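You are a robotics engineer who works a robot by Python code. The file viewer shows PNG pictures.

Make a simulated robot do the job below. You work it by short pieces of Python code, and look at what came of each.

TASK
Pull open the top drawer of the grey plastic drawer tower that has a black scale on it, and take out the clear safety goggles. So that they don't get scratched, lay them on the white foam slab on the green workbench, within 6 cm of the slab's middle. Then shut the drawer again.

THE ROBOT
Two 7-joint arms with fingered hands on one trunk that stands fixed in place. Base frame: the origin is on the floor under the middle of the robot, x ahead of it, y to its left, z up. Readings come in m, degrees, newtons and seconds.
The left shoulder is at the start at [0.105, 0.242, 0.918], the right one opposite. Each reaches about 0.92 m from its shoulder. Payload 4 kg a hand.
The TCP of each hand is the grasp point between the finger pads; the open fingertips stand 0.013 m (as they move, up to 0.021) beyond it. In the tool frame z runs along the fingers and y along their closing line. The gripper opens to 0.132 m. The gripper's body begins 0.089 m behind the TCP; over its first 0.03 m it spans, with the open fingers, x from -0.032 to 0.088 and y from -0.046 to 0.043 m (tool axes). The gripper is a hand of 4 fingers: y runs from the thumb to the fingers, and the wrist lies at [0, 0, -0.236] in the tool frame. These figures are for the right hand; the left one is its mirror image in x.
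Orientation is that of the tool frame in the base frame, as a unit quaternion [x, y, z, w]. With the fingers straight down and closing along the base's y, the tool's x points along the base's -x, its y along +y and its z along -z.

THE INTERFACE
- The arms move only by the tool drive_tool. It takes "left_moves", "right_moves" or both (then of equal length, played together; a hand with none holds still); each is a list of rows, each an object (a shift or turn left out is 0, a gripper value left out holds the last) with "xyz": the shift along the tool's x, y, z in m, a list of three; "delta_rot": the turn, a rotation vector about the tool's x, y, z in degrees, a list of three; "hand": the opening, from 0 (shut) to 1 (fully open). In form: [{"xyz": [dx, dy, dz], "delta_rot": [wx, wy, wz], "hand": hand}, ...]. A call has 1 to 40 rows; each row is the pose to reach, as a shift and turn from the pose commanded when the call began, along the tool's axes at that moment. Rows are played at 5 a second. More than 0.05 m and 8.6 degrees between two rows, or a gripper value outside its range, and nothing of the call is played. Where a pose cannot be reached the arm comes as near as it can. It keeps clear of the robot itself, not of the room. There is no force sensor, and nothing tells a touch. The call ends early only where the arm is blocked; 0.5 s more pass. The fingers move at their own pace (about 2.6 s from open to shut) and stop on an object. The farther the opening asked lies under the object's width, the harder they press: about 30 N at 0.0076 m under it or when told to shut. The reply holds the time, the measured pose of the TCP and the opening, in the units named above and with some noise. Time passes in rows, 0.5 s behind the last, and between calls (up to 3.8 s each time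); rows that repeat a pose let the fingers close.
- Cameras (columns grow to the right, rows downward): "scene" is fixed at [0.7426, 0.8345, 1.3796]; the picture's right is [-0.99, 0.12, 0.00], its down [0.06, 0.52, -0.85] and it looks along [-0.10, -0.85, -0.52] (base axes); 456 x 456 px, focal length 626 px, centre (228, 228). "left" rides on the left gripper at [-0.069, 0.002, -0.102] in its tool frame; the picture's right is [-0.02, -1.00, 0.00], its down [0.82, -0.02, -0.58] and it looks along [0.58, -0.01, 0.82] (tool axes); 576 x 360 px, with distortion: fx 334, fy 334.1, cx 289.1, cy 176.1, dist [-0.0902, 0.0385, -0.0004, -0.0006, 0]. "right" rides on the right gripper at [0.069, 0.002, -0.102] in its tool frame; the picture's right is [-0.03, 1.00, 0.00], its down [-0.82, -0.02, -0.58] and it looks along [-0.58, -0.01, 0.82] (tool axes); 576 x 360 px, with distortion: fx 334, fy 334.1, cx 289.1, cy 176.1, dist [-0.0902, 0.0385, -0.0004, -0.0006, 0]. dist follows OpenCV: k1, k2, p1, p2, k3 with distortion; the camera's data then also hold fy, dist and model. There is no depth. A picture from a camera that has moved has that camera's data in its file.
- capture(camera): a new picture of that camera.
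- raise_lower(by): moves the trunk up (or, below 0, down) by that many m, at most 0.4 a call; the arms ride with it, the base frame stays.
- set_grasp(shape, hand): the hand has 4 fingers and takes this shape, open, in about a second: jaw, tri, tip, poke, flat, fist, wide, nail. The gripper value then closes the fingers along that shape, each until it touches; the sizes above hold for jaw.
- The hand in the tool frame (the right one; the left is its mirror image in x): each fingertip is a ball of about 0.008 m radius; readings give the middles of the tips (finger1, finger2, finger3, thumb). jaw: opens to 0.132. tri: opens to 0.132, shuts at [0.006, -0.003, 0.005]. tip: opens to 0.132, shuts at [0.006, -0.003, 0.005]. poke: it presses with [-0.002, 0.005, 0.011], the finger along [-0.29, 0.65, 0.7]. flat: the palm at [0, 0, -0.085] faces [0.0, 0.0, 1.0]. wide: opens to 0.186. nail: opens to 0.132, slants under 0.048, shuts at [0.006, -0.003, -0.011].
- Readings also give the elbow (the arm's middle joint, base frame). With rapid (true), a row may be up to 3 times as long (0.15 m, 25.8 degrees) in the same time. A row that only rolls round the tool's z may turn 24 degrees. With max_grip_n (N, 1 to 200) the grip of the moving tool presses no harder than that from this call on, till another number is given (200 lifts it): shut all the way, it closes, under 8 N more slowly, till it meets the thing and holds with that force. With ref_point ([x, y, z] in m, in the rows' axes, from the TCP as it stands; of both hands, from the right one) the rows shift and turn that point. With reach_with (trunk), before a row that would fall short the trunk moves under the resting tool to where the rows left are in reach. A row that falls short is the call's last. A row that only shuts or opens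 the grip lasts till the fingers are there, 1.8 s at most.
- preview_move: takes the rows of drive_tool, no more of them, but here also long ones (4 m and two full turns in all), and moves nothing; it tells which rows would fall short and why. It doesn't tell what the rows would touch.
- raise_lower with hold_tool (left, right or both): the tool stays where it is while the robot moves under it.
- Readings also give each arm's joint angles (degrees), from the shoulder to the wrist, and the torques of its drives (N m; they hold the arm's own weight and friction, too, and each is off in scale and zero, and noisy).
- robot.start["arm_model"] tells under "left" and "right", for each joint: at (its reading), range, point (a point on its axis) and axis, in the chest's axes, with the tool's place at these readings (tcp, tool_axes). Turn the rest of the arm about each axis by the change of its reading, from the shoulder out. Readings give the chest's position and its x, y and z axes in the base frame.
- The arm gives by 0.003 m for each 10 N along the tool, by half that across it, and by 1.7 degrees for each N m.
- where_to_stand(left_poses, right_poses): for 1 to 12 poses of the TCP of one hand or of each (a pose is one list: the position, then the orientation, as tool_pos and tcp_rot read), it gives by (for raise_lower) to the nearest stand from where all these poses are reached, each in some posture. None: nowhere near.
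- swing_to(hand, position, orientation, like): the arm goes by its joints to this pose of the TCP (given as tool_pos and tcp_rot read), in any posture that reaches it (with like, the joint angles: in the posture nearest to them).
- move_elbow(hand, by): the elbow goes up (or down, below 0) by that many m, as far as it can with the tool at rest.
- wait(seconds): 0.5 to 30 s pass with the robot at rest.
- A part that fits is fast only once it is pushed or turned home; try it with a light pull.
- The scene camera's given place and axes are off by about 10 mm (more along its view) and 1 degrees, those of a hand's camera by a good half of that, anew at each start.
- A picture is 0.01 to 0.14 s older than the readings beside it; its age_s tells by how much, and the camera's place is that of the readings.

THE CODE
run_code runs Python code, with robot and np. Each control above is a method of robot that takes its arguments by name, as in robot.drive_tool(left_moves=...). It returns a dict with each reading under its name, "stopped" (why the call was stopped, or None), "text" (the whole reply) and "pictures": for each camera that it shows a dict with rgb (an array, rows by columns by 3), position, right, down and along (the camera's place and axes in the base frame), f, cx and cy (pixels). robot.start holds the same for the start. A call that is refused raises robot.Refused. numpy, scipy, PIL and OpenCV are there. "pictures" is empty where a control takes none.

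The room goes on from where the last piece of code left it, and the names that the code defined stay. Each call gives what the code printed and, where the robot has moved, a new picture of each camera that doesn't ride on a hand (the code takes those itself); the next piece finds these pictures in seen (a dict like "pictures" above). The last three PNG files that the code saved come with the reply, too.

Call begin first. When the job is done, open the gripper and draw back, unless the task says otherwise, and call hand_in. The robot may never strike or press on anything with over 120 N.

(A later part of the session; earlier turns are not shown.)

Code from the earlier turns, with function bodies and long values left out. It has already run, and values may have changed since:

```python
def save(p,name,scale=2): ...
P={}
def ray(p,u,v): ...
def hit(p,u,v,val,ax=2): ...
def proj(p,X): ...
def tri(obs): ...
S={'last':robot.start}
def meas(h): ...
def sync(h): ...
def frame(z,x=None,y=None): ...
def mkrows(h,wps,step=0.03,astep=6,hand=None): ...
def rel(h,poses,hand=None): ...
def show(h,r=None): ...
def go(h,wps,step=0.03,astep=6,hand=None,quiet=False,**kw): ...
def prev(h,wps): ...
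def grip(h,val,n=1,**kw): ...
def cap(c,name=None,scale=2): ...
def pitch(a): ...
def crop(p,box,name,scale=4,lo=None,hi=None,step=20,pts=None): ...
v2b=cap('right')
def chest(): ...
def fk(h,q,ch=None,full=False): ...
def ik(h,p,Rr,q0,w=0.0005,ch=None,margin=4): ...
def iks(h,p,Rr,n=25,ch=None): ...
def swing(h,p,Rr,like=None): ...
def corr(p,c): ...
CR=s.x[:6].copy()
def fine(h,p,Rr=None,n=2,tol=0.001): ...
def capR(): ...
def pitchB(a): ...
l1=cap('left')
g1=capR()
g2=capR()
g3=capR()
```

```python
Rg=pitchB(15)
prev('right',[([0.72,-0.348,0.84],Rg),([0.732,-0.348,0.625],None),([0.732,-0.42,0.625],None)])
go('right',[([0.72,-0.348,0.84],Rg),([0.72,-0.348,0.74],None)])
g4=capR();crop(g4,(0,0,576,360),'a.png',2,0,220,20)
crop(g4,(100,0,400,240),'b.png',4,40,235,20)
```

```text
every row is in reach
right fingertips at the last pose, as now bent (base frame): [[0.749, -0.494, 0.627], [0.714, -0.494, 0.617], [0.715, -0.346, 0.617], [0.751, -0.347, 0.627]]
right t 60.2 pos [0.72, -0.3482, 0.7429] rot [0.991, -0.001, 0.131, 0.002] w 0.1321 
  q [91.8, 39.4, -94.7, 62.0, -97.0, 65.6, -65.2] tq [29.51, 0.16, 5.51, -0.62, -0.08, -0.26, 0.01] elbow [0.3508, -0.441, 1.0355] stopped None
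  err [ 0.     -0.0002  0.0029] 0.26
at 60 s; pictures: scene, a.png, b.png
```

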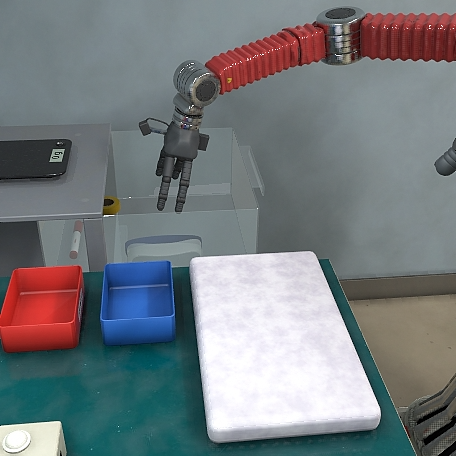

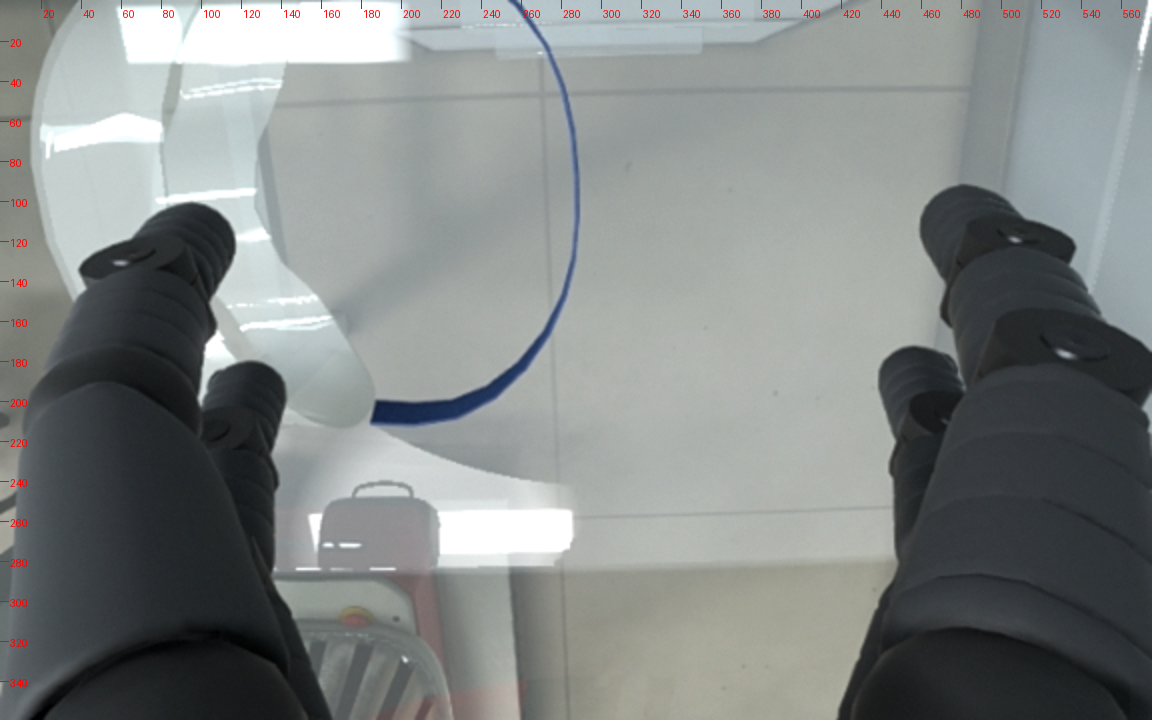

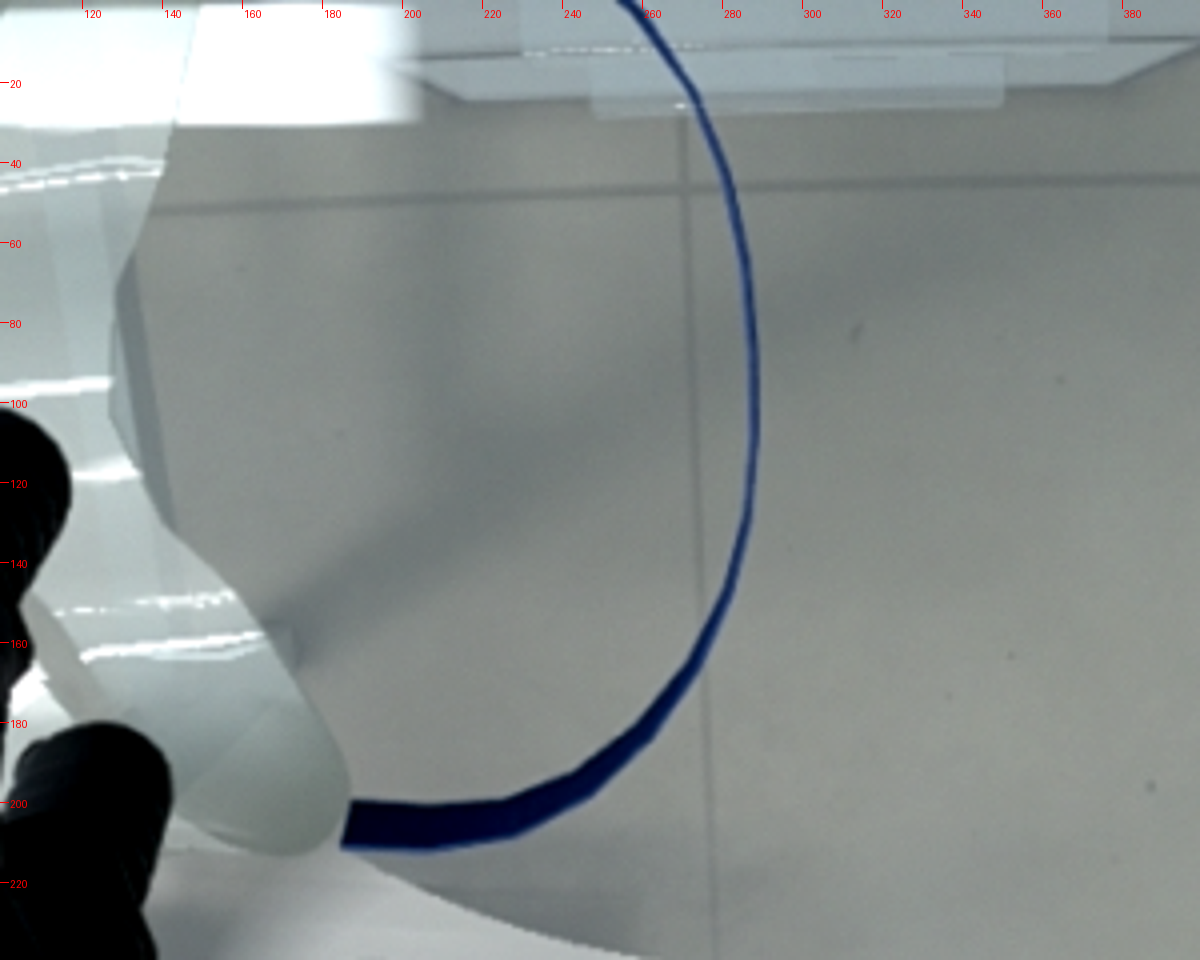

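```python
print('floor front edge',tri([(g4,290,284),(g1,*proj(g1,hit(g4,290,284,0.606))[:1],276.7)]))
print('near strap top',tri([(g4,184.5,211.5),(g2,307,236.5),(g3,181,237.5)]),'bot',tri([(g4,187,199),(g2,304,233),(g3,183.5,233)]))
for z in (0.605,0.615,0.625): print(z,hit(g4,288,97,z),hit(g2,374.5,160,z),hit(g2,380,160,z),hit(g3,259.5,160,z),hit(g3,263,160,z))
v2c=corr(v2b,CR)
print([hit(v2c,u,v,1.024,0) for u,v in [(304.5,104),(304.5,122)]])
print([hit(v2c,u,v,0.96,0) for u,v in [(405,91)]], [hit(v2c,u,v,1.024,0) for u,v in [(400,159.5),(428,152)]])
print('tape',hit(g1,455,52,0.625)); t=hit(g1,455,52,0.625)[0]+0.2925
print([hit(v2c,208,v,t+dx,0) for v,dx in [(126.5,-0.033),(144,0.033)]])
```

```text
floor front edge (array([ 0.5545, -0.3436,  0.6022]), [0.0003, 0.0003])
near strap top (array([ 0.6567, -0.2687,  0.6477]), [0.0009, 0.0007, 0.0011]) bot (array([ 0.6582, -0.2658,  0.6299]), [0.0006, 0.0005, 0.0007])
0.605 [ 0.7314 -0.3465  0.605 ] [ 0.7323 -0.3459  0.605 ] [ 0.7321 -0.352   0.605 ] [ 0.7341 -0.3446  0.605 ] [ 0.734  -0.3484  0.605 ]
0.615 [ 0.7325 -0.3466  0.615 ] [ 0.7317 -0.3435  0.615 ] [ 0.7316 -0.3494  0.615 ] [ 0.7335 -0.3456  0.615 ] [ 0.7335 -0.3493  0.615 ]
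0.625 [ 0.7336 -0.3466  0.625 ] [ 0.7312 -0.341   0.625 ] [ 0.7311 -0.3468  0.625 ] [ 0.733  -0.3466  0.625 ] [ 0.7329 -0.3502  0.625 ]
[array([ 1.024 , -0.3495,  0.6053]), array([ 1.024 , -0.3503,  0.63  ])]
[array([ 0.96  , -0.2357,  0.6118])] [array([ 1.024 , -0.225 ,  0.6831]), array([ 1.024 , -0.1864,  0.6738])]
tape [ 0.8638 -0.5076  0.625 ]
[array([ 1.1233, -0.5039,  0.6078]), array([ 1.1893, -0.5202,  0.6241])]
at 60 s; pictures: none, as the robot has not moved
```

```python
r=robot.raise_lower(by=-0.08,hold_tool='right');S['last']=r;sync('left');sync('right');show('right');show('left');print(r['chest position'])
Rs=pitchB(8)
prev('right',[([0.731,-0.347,0.74],Rs),([0.731,-0.347,0.624],None),([0.731,-0.42,0.624],None),([0.731,-0.42,0.72],None)])
```

```text
right t 62.1 pos [0.7176, -0.3495, 0.7442] rot [0.991, -0.002, 0.132, 0.001] w 0.1321 
  q [103.7, 44.9, -93.0, 72.4, -96.4, 73.9, -61.3] tq [27.32, -1.12, 5.95, -0.08, -0.25, -0.51, 0.11] elbow [0.3514, -0.4687, 0.9871] stopped None
left t 62.1 pos [0.4993, 0.4802, 1.0738] rot [-0.001, 0.954, 0.001, 0.301] w 0.1319 
  q [101.5, 76.2, -35.6, 105.7, -93.5, 109.5, -65.2] tq [11.91, -2.84, 3.3, -0.8, -0.33, -0.12, -0.29] elbow [0.1811, 0.5798, 1.0096] stopped None
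[0.0624, 0.0001, 0.9945]
every row is in reach
right fingertips at the last pose, as now bent (base frame): [[0.751, -0.492, 0.716], [0.715, -0.492, 0.712], [0.715, -0.344, 0.711], [0.752, -0.344, 0.716]]
at 62 s; pictures: scene
```

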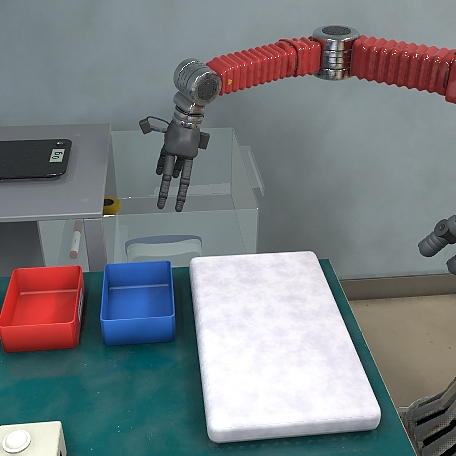

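```python
grip('right',0.25,2)
go('right',[([0.731,-0.346,0.72],Rs),([0.731,-0.346,0.65],None)],step=0.015)
fine('right',[0.731,-0.346,0.645],Rs,n=1)
g5=capR();crop(g5,(0,0,576,360),'a.png',2,0,220,20,pts=[[0.732,-0.347,0.627],[0.732,-0.347,0.607]])
s=cap('scene');crop(s,(60,100,280,300),'b.png',5,0,220)
```

```text
right t 64.8 pos [0.7188, -0.3476, 0.7442] rot [0.991, -0.001, 0.131, 0.001] w 0.0317 
  q [103.8, 44.9, -93.0, 72.5, -96.4, 73.9, -61.2] tq [27.63, -0.55, 5.89, -0.35, -0.17, -0.38, 0.04] elbow [0.3541, -0.468, 0.9889] stopped None
right t 66.7 pos [0.7324, -0.3437, 0.649] rot [0.998, 0.001, 0.07, 0.0] w 0.0317 
  q [95.5, 35.3, -93.5, 54.4, -93.5, 71.7, -70.0] tq [29.55, 1.34, 4.9, 0.19, -0.12, -0.24, 0.06] elbow [0.3836, -0.4202, 0.9427] stopped None
  err [ 0.0014  0.0023 -0.001 ] 0.12
right t 67.3 pos [0.7292, -0.3458, 0.6431] rot [0.998, 0.0, 0.07, 0.0] w 0.0317 
  q [95.1, 35.6, -93.5, 54.6, -93.6, 71.3, -70.0] tq [29.25, 1.3, 5.01, 0.07, -0.14, -0.35, 0.02] elbow [0.3833, -0.4234, 0.941] stopped None
at 67 s; pictures: scene, a.png, b.png
```

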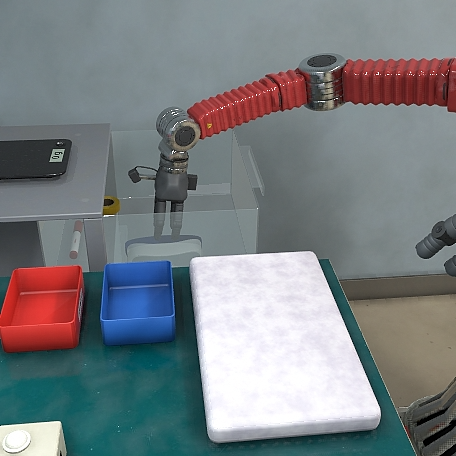

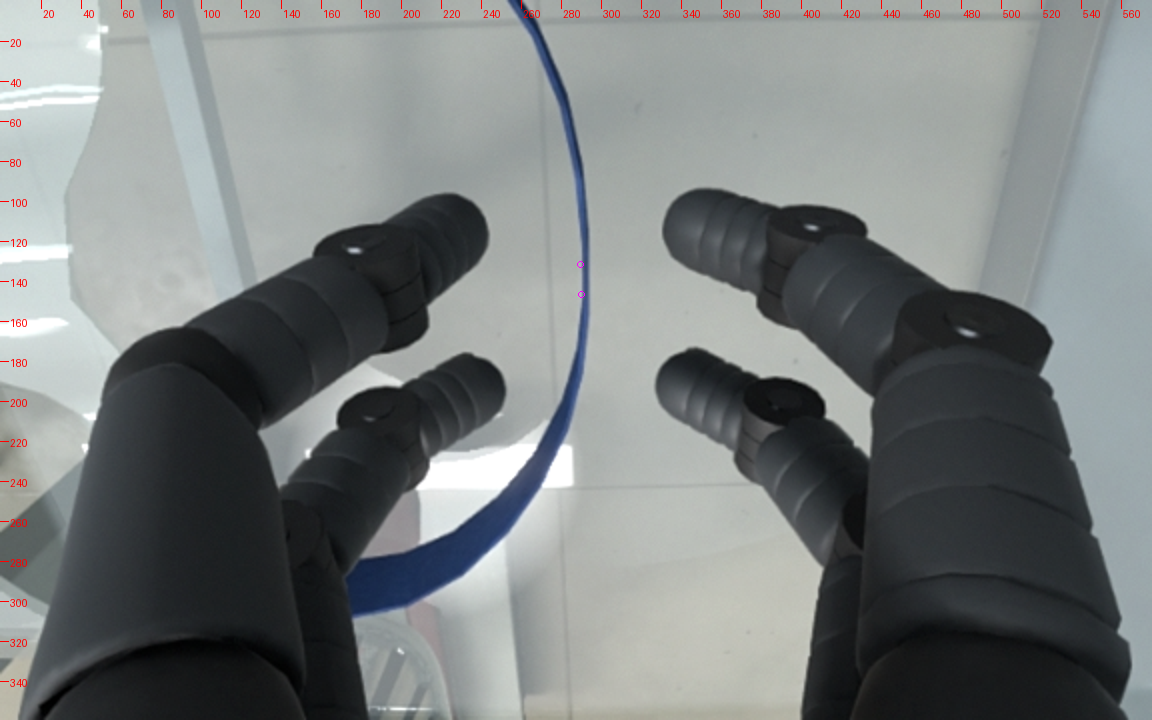

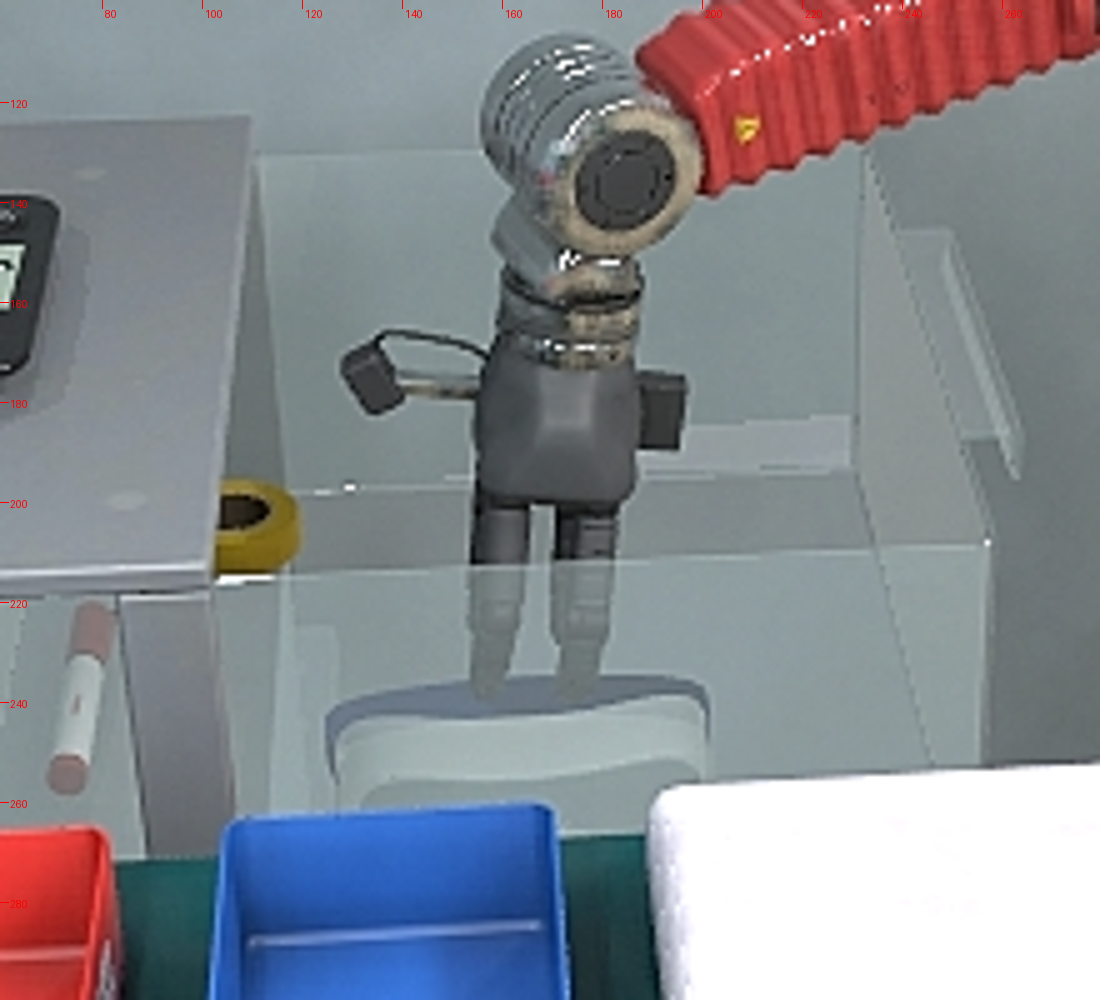

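```python
go('right',[([0.731,-0.346,0.6255],Rs)],step=0.006)
grip('right',0.07,2,max_grip_n=8)
ga=capR()
go('right',[([0.731,-0.372,0.6255],Rs)],step=0.005)
g6=capR();crop(ga,(0,0,576,360),'a.png',2,0,220,20);crop(g6,(0,0,576,360),'b.png',2,0,220,20)
s=cap('scene');crop(s,(60,100,280,300),'c.png',5,0,220)
```

```text
right t 68.4 pos [0.7326, -0.3469, 0.6263] rot [0.998, 0.0, 0.07, -0.001] w 0.0317 
  q [93.5, 34.2, -93.5, 51.8, -93.6, 69.8, -71.4] tq [29.64, 0.54, 4.66, 0.1, -0.16, -0.4, 0.09] elbow [0.3839, -0.4179, 0.9319] stopped None
  err [ 0.0016 -0.0009  0.0008] 0.12
right t 70.1 pos [0.7327, -0.3466, 0.6264] rot [0.998, 0.0, 0.07, 0.0] w 0.009 
  q [93.5, 34.2, -93.5, 51.8, -93.6, 69.8, -71.4] tq [29.9, 1.24, 4.82, -0.2, -0.09, -0.25, 0.04] elbow [0.3839, -0.4179, 0.9319] stopped None
right t 71.6 pos [0.7347, -0.3731, 0.6281] rot [0.998, 0.0, 0.07, -0.001] w 0.0095 
  q [93.2, 35.0, -92.8, 48.8, -92.7, 69.8, -75.4] tq [29.17, 1.64, 4.55, -0.03, -0.1, -0.34, 0.03] elbow [0.3811, -0.422, 0.9326] stopped None
  err [ 0.0037 -0.0011  0.0026] 0.12
at 72 s; pictures: scene, a.png, b.png, c.png
```

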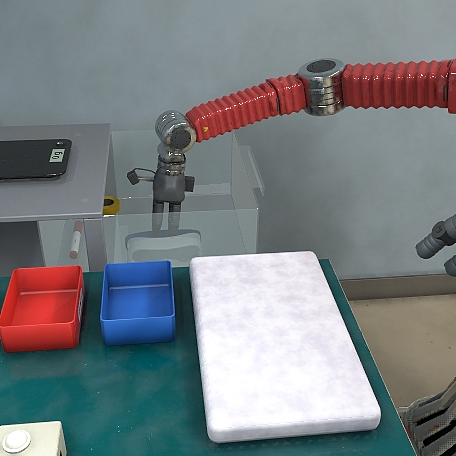

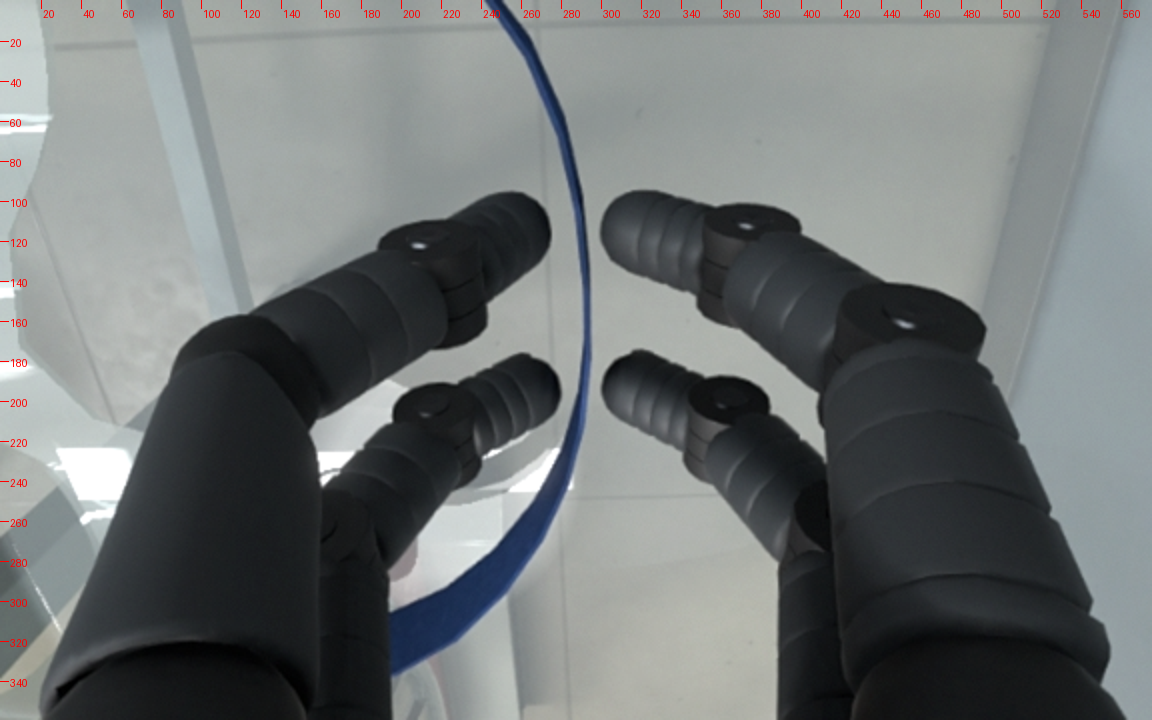

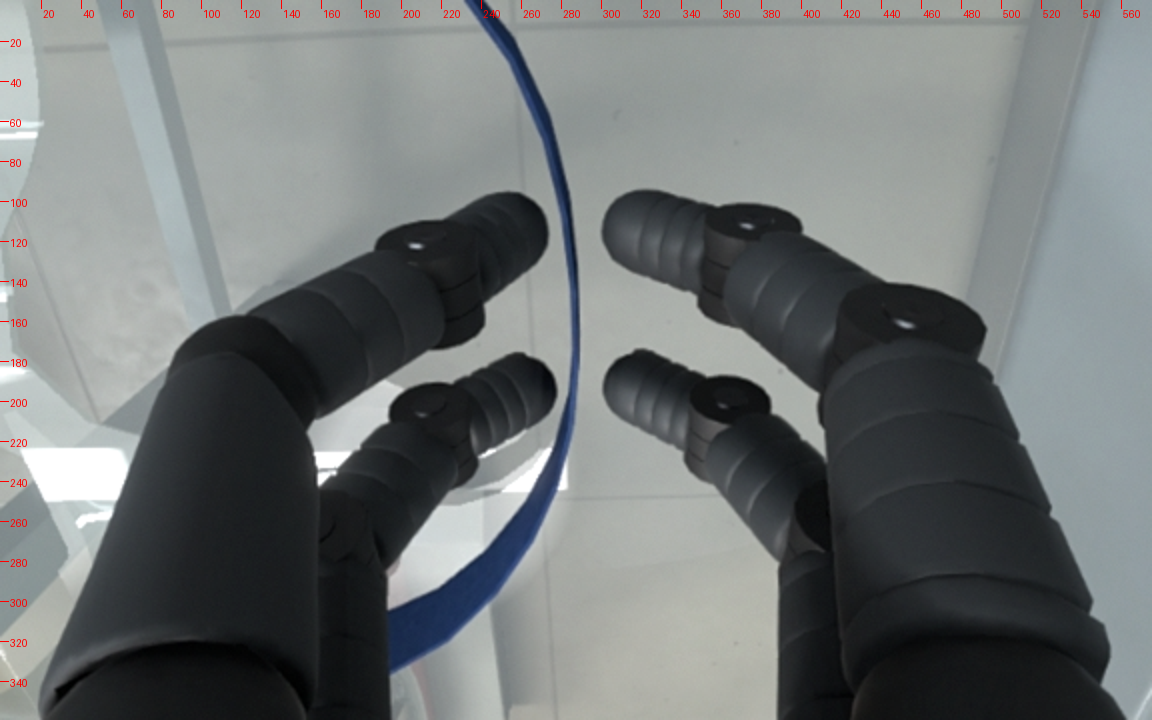

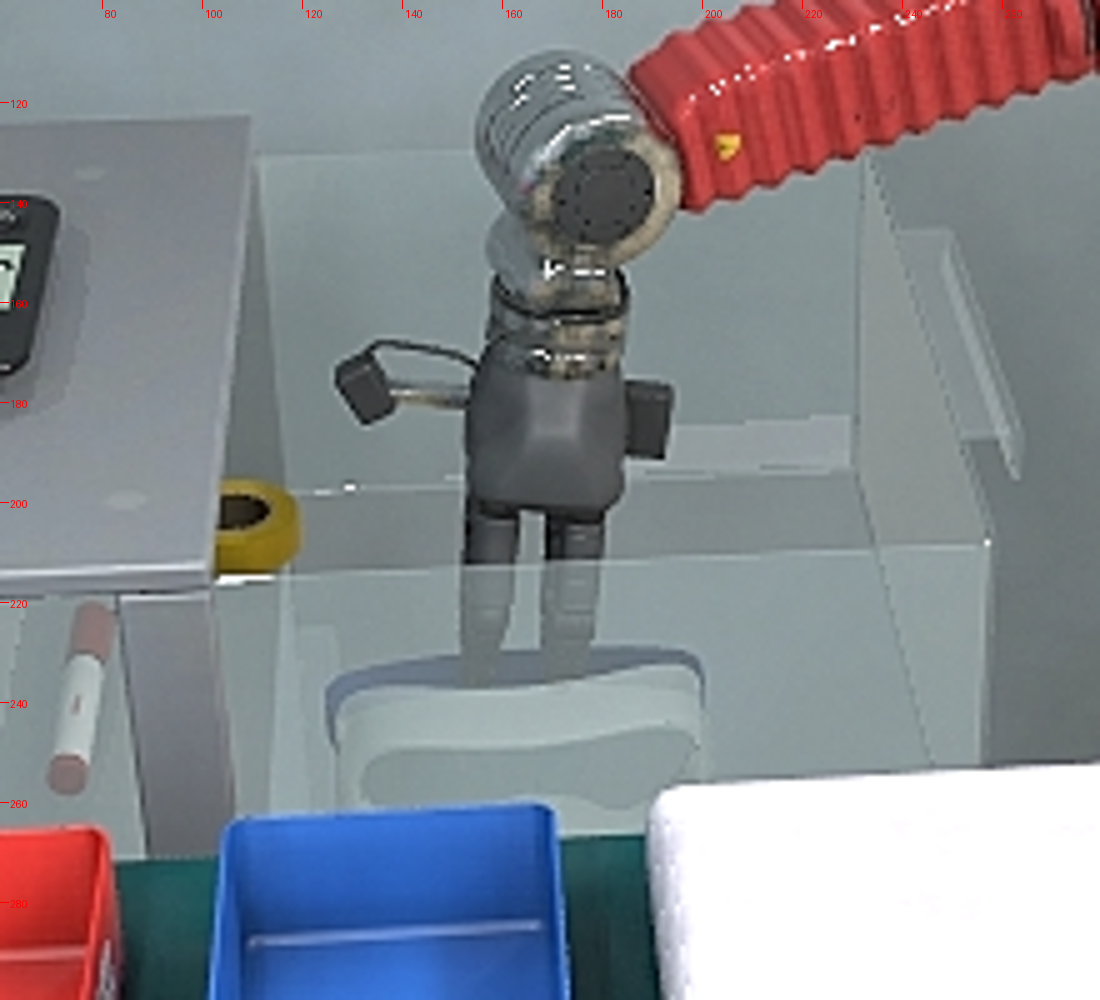

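```python
go('right',[([0.728,-0.425,0.6235],Rs)],step=0.005)
grip('right',0.25,2)
go('right',[([0.728,-0.424,0.72],Rs)],step=0.015)
grip('right',0.8,1)
sync('right')
go('right',[([0.73,-0.30,0.76],pitchB(15))],step=0.02)
g7=capR();crop(g7,(0,0,576,360),'a.png',2,0,220,20)
s=cap('scene');crop(s,(60,100,280,300),'c.png',5,0,220)
```

```text
right t 74.2 pos [0.73, -0.4235, 0.6246] rot [0.998, 0.0, 0.07, 0.0] w 0.0095 
  q [92.4, 37.2, -91.5, 43.8, -91.1, 69.6, -83.0] tq [28.87, 1.18, 4.49, -0.57, -0.11, -0.33, 0.03] elbow [0.3733, -0.4301, 0.9263] stopped None
  err [0.002  0.0015 0.0011] 0.02
right t 75.4 pos [0.7302, -0.4233, 0.6246] rot [0.998, 0.001, 0.07, 0.001] w 0.0323 
  q [92.4, 37.2, -91.6, 43.9, -91.2, 69.6, -82.9] tq [29.46, 1.91, 4.3, -0.29, -0.07, -0.25, 0.03] elbow [0.3733, -0.4301, 0.9263] stopped None
right t 77.9 pos [0.7293, -0.4246, 0.7199] rot [0.998, 0.0, 0.07, 0.001] w 0.0323 
  q [100.8, 40.9, -90.5, 50.7, -91.5, 78.7, -80.0] tq [28.46, 0.57, 4.92, 0.07, -0.05, -0.37, 0.03] elbow [0.3706, -0.4492, 0.9754] stopped None
  err [ 0.0013 -0.0006 -0.0001] 0.12
right t 79.7 pos [0.7294, -0.4246, 0.72] rot [0.998, 0.0, 0.07, 0.001] w 0.1051 
  q [100.8, 40.9, -90.5, 50.8, -91.5, 78.7, -80.0] tq [29.05, -0.08, 4.92, -0.17, -0.08, -0.26, 0.05] elbow [0.3706, -0.4492, 0.9754] stopped None
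right t 81.6 pos [0.7292, -0.3029, 0.7608] rot [0.992, -0.001, 0.127, 0.002] w 0.1051 
  q [106.1, 39.8, -93.2, 71.3, -95.9, 76.4, -57.5] tq [28.28, -1.33, 6.12, -0.76, -0.09, -0.3, 0.04] elbow [0.3735, -0.4436, 0.9968] stopped None
  err [-0.0008 -0.0029  0.0008] 0.48
at 82 s; pictures: scene, a.png, c.png
```

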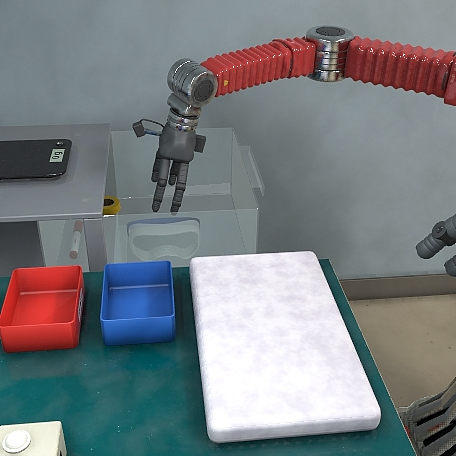

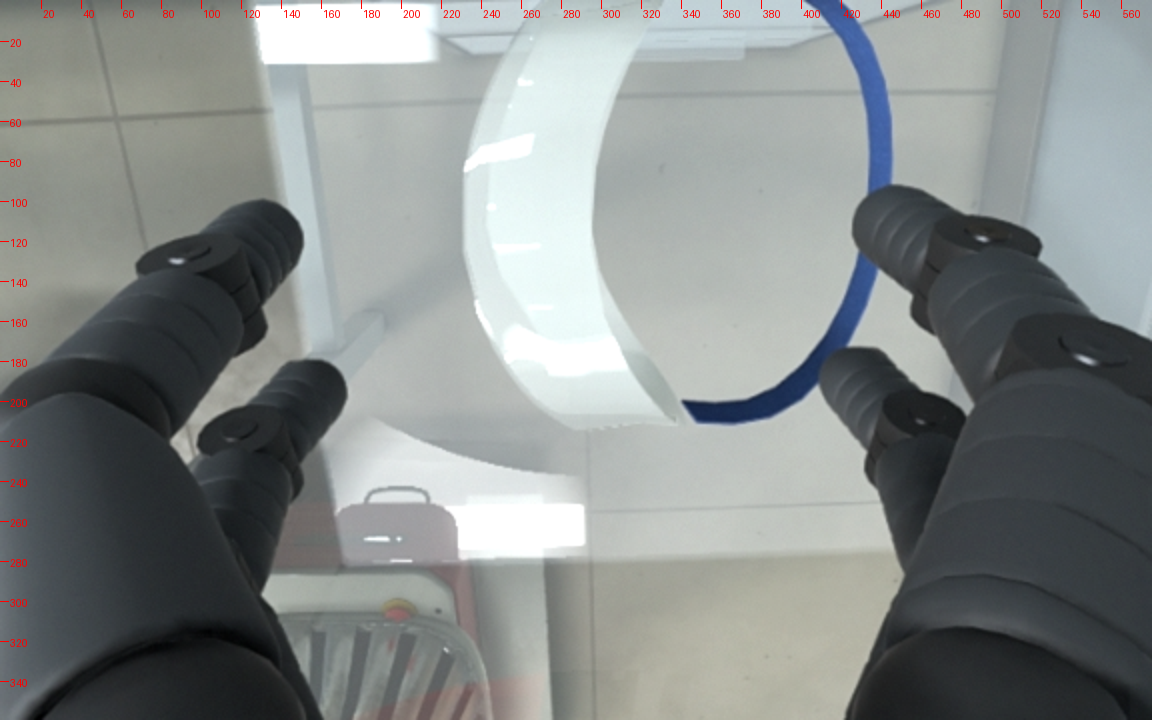

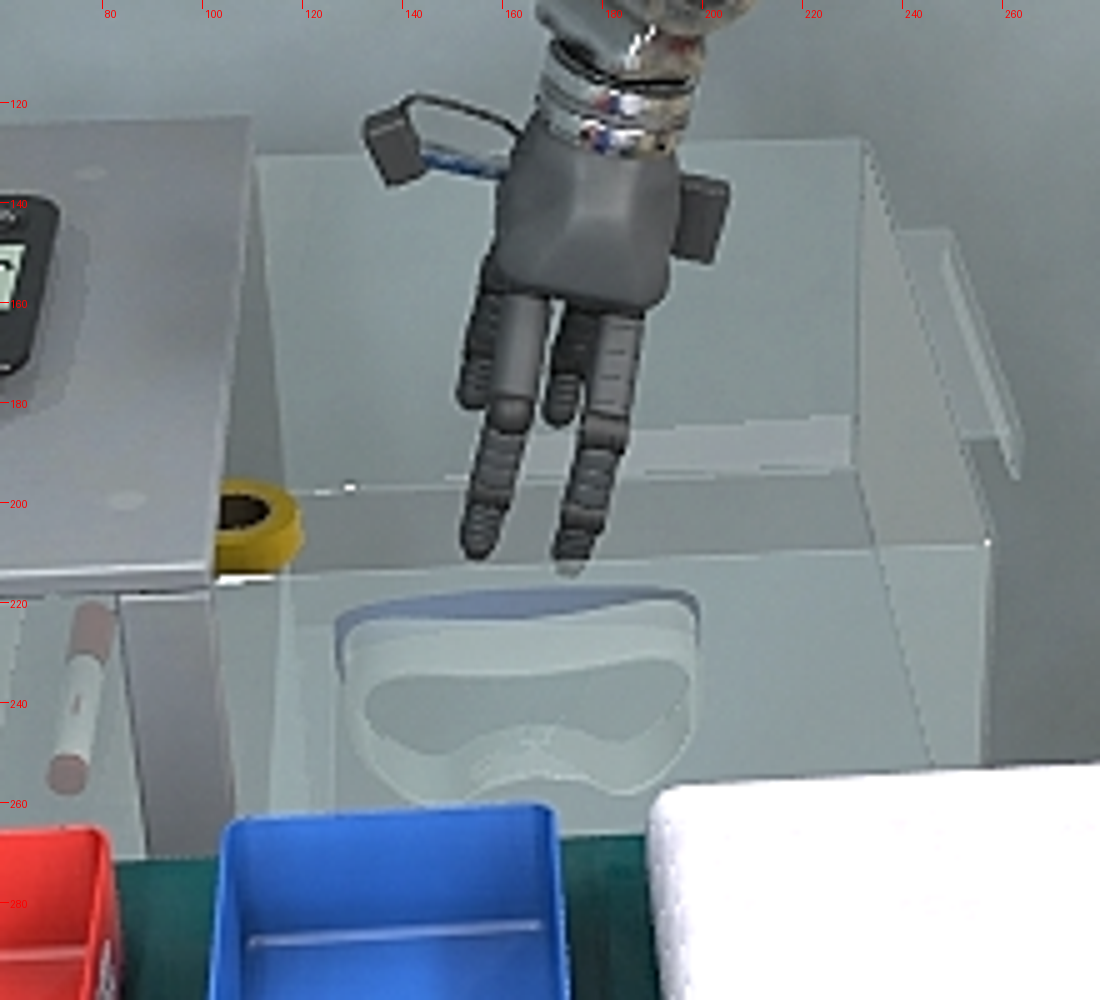

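```python
go('right',[([0.735,-0.345,0.735],pitchB(15))],step=0.02)
g8=capR();crop(g8,(100,0,340,260),'a.png',4,100,245,10)
go('right',[([0.735,-0.272,0.735],pitchB(15))],step=0.02)
g9=capR();crop(g9,(220,0,460,260),'b.png',4,100,245,10)
crop(g7,(200,0,440,260),'c.png',4,100,245,10)
```

```text
right t 82.7 pos [0.734, -0.344, 0.736] rot [0.992, -0.001, 0.13, 0.001] w 0.1051 
  q [103.6, 42.2, -92.9, 67.9, -95.9, 73.5, -63.1] tq [28.65, -0.27, 5.6, -0.29, -0.22, -0.45, 0.06] elbow [0.365, -0.4581, 0.9829] stopped None
  err [-0.001  0.001  0.001] 0.18
right t 83.8 pos [0.7347, -0.2702, 0.7369] rot [0.992, -0.001, 0.13, 0.002] w 0.1051 
  q [103.7, 36.3, -93.0, 70.1, -97.9, 74.6, -54.6] tq [29.83, -0.13, 5.78, -0.76, -0.21, -0.24, 0.07] elbow [0.3857, -0.4267, 0.9891] stopped None
  err [-0.0003  0.0018  0.0019] 0.26
at 84 s; pictures: scene, a.png, b.png, c.png
```

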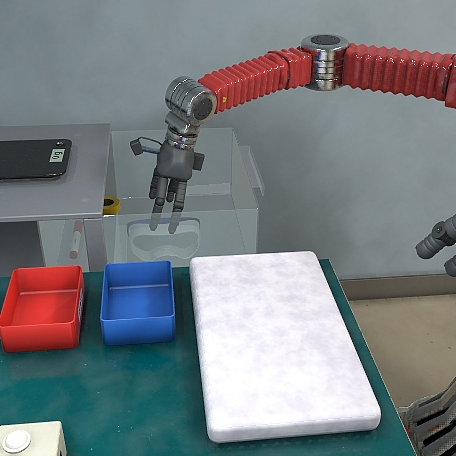

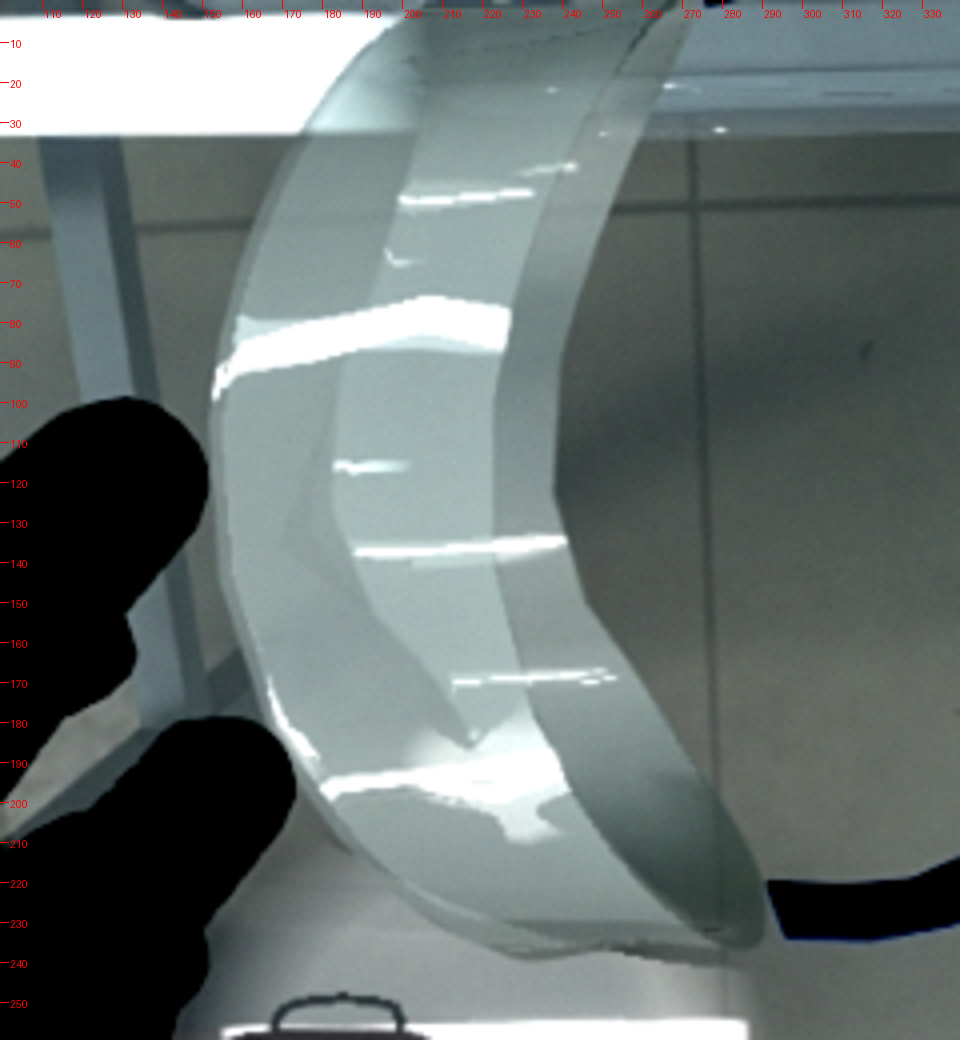

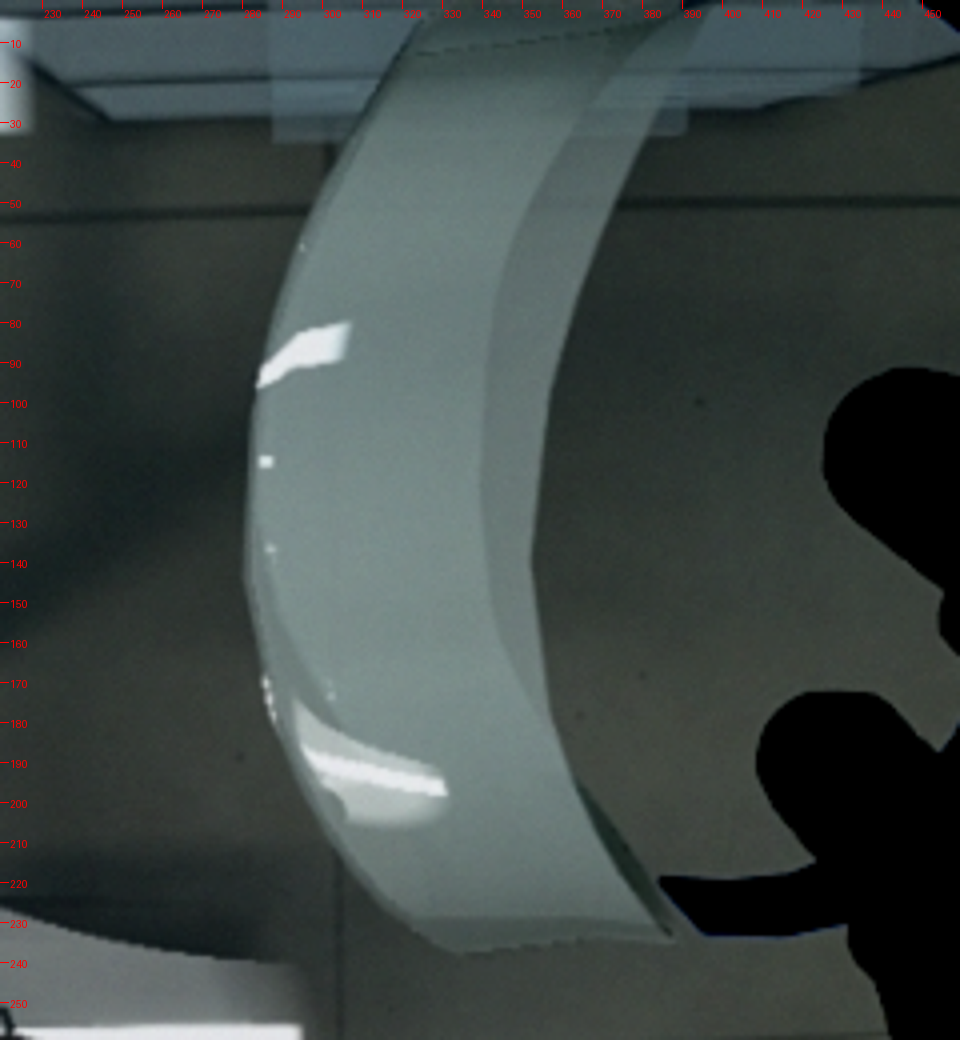

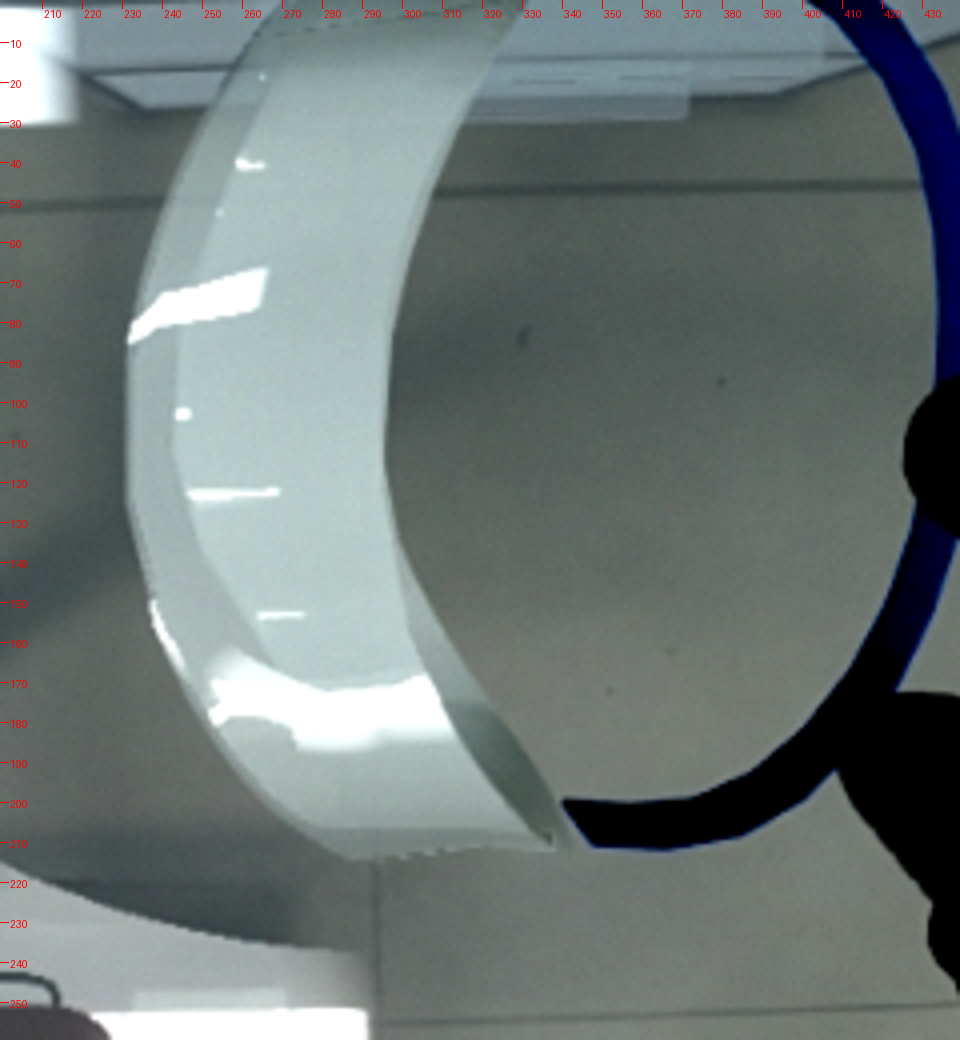

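```python
print('rear mid',tri([(g8,222.7,139),(g9,352,139)]),tri([(g8,222.7,139),(g9,352,139),(g7,295.3,118)]))
print('rear far',tri([(g8,223,98),(g9,357,97)]))
print('rear near',tri([(g8,232.5,179),(g9,357,178)]))
print('front mid',tri([(g8,153.5,144),(g9,280.3,144)]),tri([(g8,153.5,144),(g9,280.3,144),(g7,231,123)]))
print('front far',tri([(g8,152,100),(g9,283,99)]))
print('front near',tri([(g8,167,183),(g9,288,182)]))
print('corner near',tri([(g8,232,239),(g9,334,238),(g7,287,214.5)]),'strap near',tri([(g8,295.5,234),(g9,395,233),(g7,347.5,211.5)]))
for a in (0,3,5):
    print(a);prev('right',[([0.733,-0.286,0.73],pitchB(a)),([0.733,-0.286,0.675],None),([0.725,-0.286,0.90],None)])
```

```text
rear mid (array([ 0.7313, -0.3063,  0.6787]), [0.0008, 0.0008]) (array([ 0.732 , -0.3061,  0.6793]), [0.0004, 0.0014, 0.0012])
rear far (array([ 0.7542, -0.3084,  0.6783]), [0.0005, 0.0005])
rear near (array([ 0.7078, -0.31  ,  0.6791]), [0.0006, 0.0006])
front mid (array([ 0.7294, -0.266 ,  0.6779]), [0.0009, 0.0009]) (array([ 0.7301, -0.2659,  0.6785]), [0.0005, 0.0015, 0.0012])
front far (array([ 0.7541, -0.2683,  0.6761]), [0.0008, 0.0008])
front near (array([ 0.7053, -0.2696,  0.6761]), [0.0005, 0.0005])
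corner near (array([ 0.6542, -0.2998,  0.6543]), [0.0011, 0.0012, 0.0021]) strap near (array([ 0.6535, -0.3457,  0.6492]), [0.0008, 0.0008, 0.0005])
0
every row is in reach
right fingertips at the last pose, as now bent (base frame): [[0.744, -0.347, 0.896], [0.708, -0.347, 0.896], [0.708, -0.226, 0.896], [0.745, -0.225, 0.896]]
3
every row is in reach
right fingertips at the last pose, as now bent (base frame): [[0.744, -0.347, 0.897], [0.708, -0.347, 0.895], [0.709, -0.226, 0.895], [0.746, -0.225, 0.897]]
5
every row is in reach
right fingertips at the last pose, as now bent (base frame): [[0.744, -0.347, 0.897], [0.709, -0.347, 0.894], [0.709, -0.226, 0.894], [0.746, -0.225, 0.898]]
at 84 s; pictures: scene
```

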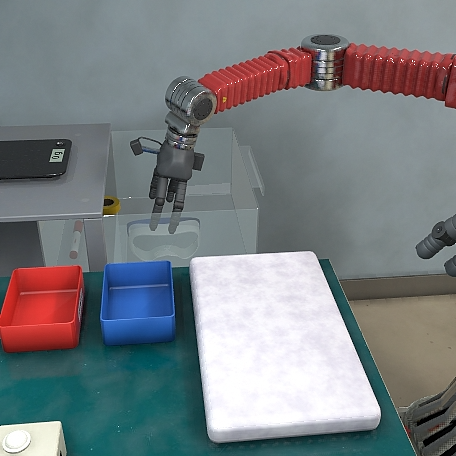

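```python
Rg=pitchB(4)
prev('right',[([0.731,-0.2875,0.73],Rg),([0.731,-0.2875,0.677],None),([0.715,-0.2875,0.92],None),([0.62,-0.15,0.95],None),([0.59,0.195,0.95],None),([0.59,0.195,0.855],None)])
grip('right',0.5,1)
sync('right')
go('right',[([0.731,-0.2875,0.72],Rg),([0.731,-0.2875,0.695],None)],step=0.012)
fine('right',[0.731,-0.2875,0.695],Rg,n=1)
G=[[0.731,-0.3061,0.679],[0.731,-0.266,0.678]]
g10=capR();crop(g10,(0,0,576,360),'a.png',2,0,240,20,pts=G)
s=cap('scene');crop(s,(60,100,280,300),'c.png',5,0,220)
```

```text
right hand would fall short: row 11, 12 (row 11: the arm would meet the robot's body; short by 0.054 m and 0.0 degrees; no clear posture reaches the last pose from here; it does with the tool turned by [15.0, 0.0, 1.0] degrees about the base axes; with reach_with the robot looks for a place from which the rows are in reach)
right fingertips at the last pose, as now bent (base frame): [[0.611, 0.134, 0.853], [0.575, 0.134, 0.85], [0.575, 0.255, 0.85], [0.612, 0.256, 0.853]]
right t 85.5 pos [0.7344, -0.2707, 0.7373] rot [0.992, -0.001, 0.13, 0.001] w 0.0649 
  q [103.7, 36.4, -93.0, 70.2, -97.9, 74.6, -54.6] tq [29.36, -0.69, 5.78, -0.39, -0.18, -0.34, 0.05] elbow [0.3857, -0.4267, 0.9891] stopped None
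right t 87.2 pos [0.7321, -0.2886, 0.6926] rot [0.999, -0.001, 0.034, -0.002] w 0.0654 
  q [100.1, 29.6, -92.7, 53.0, -91.3, 80.5, -66.2] tq [31.57, 0.5, 4.88, 0.05, -0.11, -0.18, 0.06] elbow [0.4046, -0.3888, 0.9677] stopped None
  err [ 0.0011 -0.0011 -0.0024] 0.28
right t 87.8 pos [0.7311, -0.2889, 0.6953] rot [0.999, -0.001, 0.034, -0.002] w 0.0654 
  q [100.3, 29.7, -92.7, 53.2, -91.3, 80.7, -66.1] tq [31.33, 0.33, 5.06, -0.01, -0.07, -0.05, 0.09] elbow [0.4029, -0.3913, 0.9661] stopped None
at 88 s; pictures: scene, a.png, c.png
```

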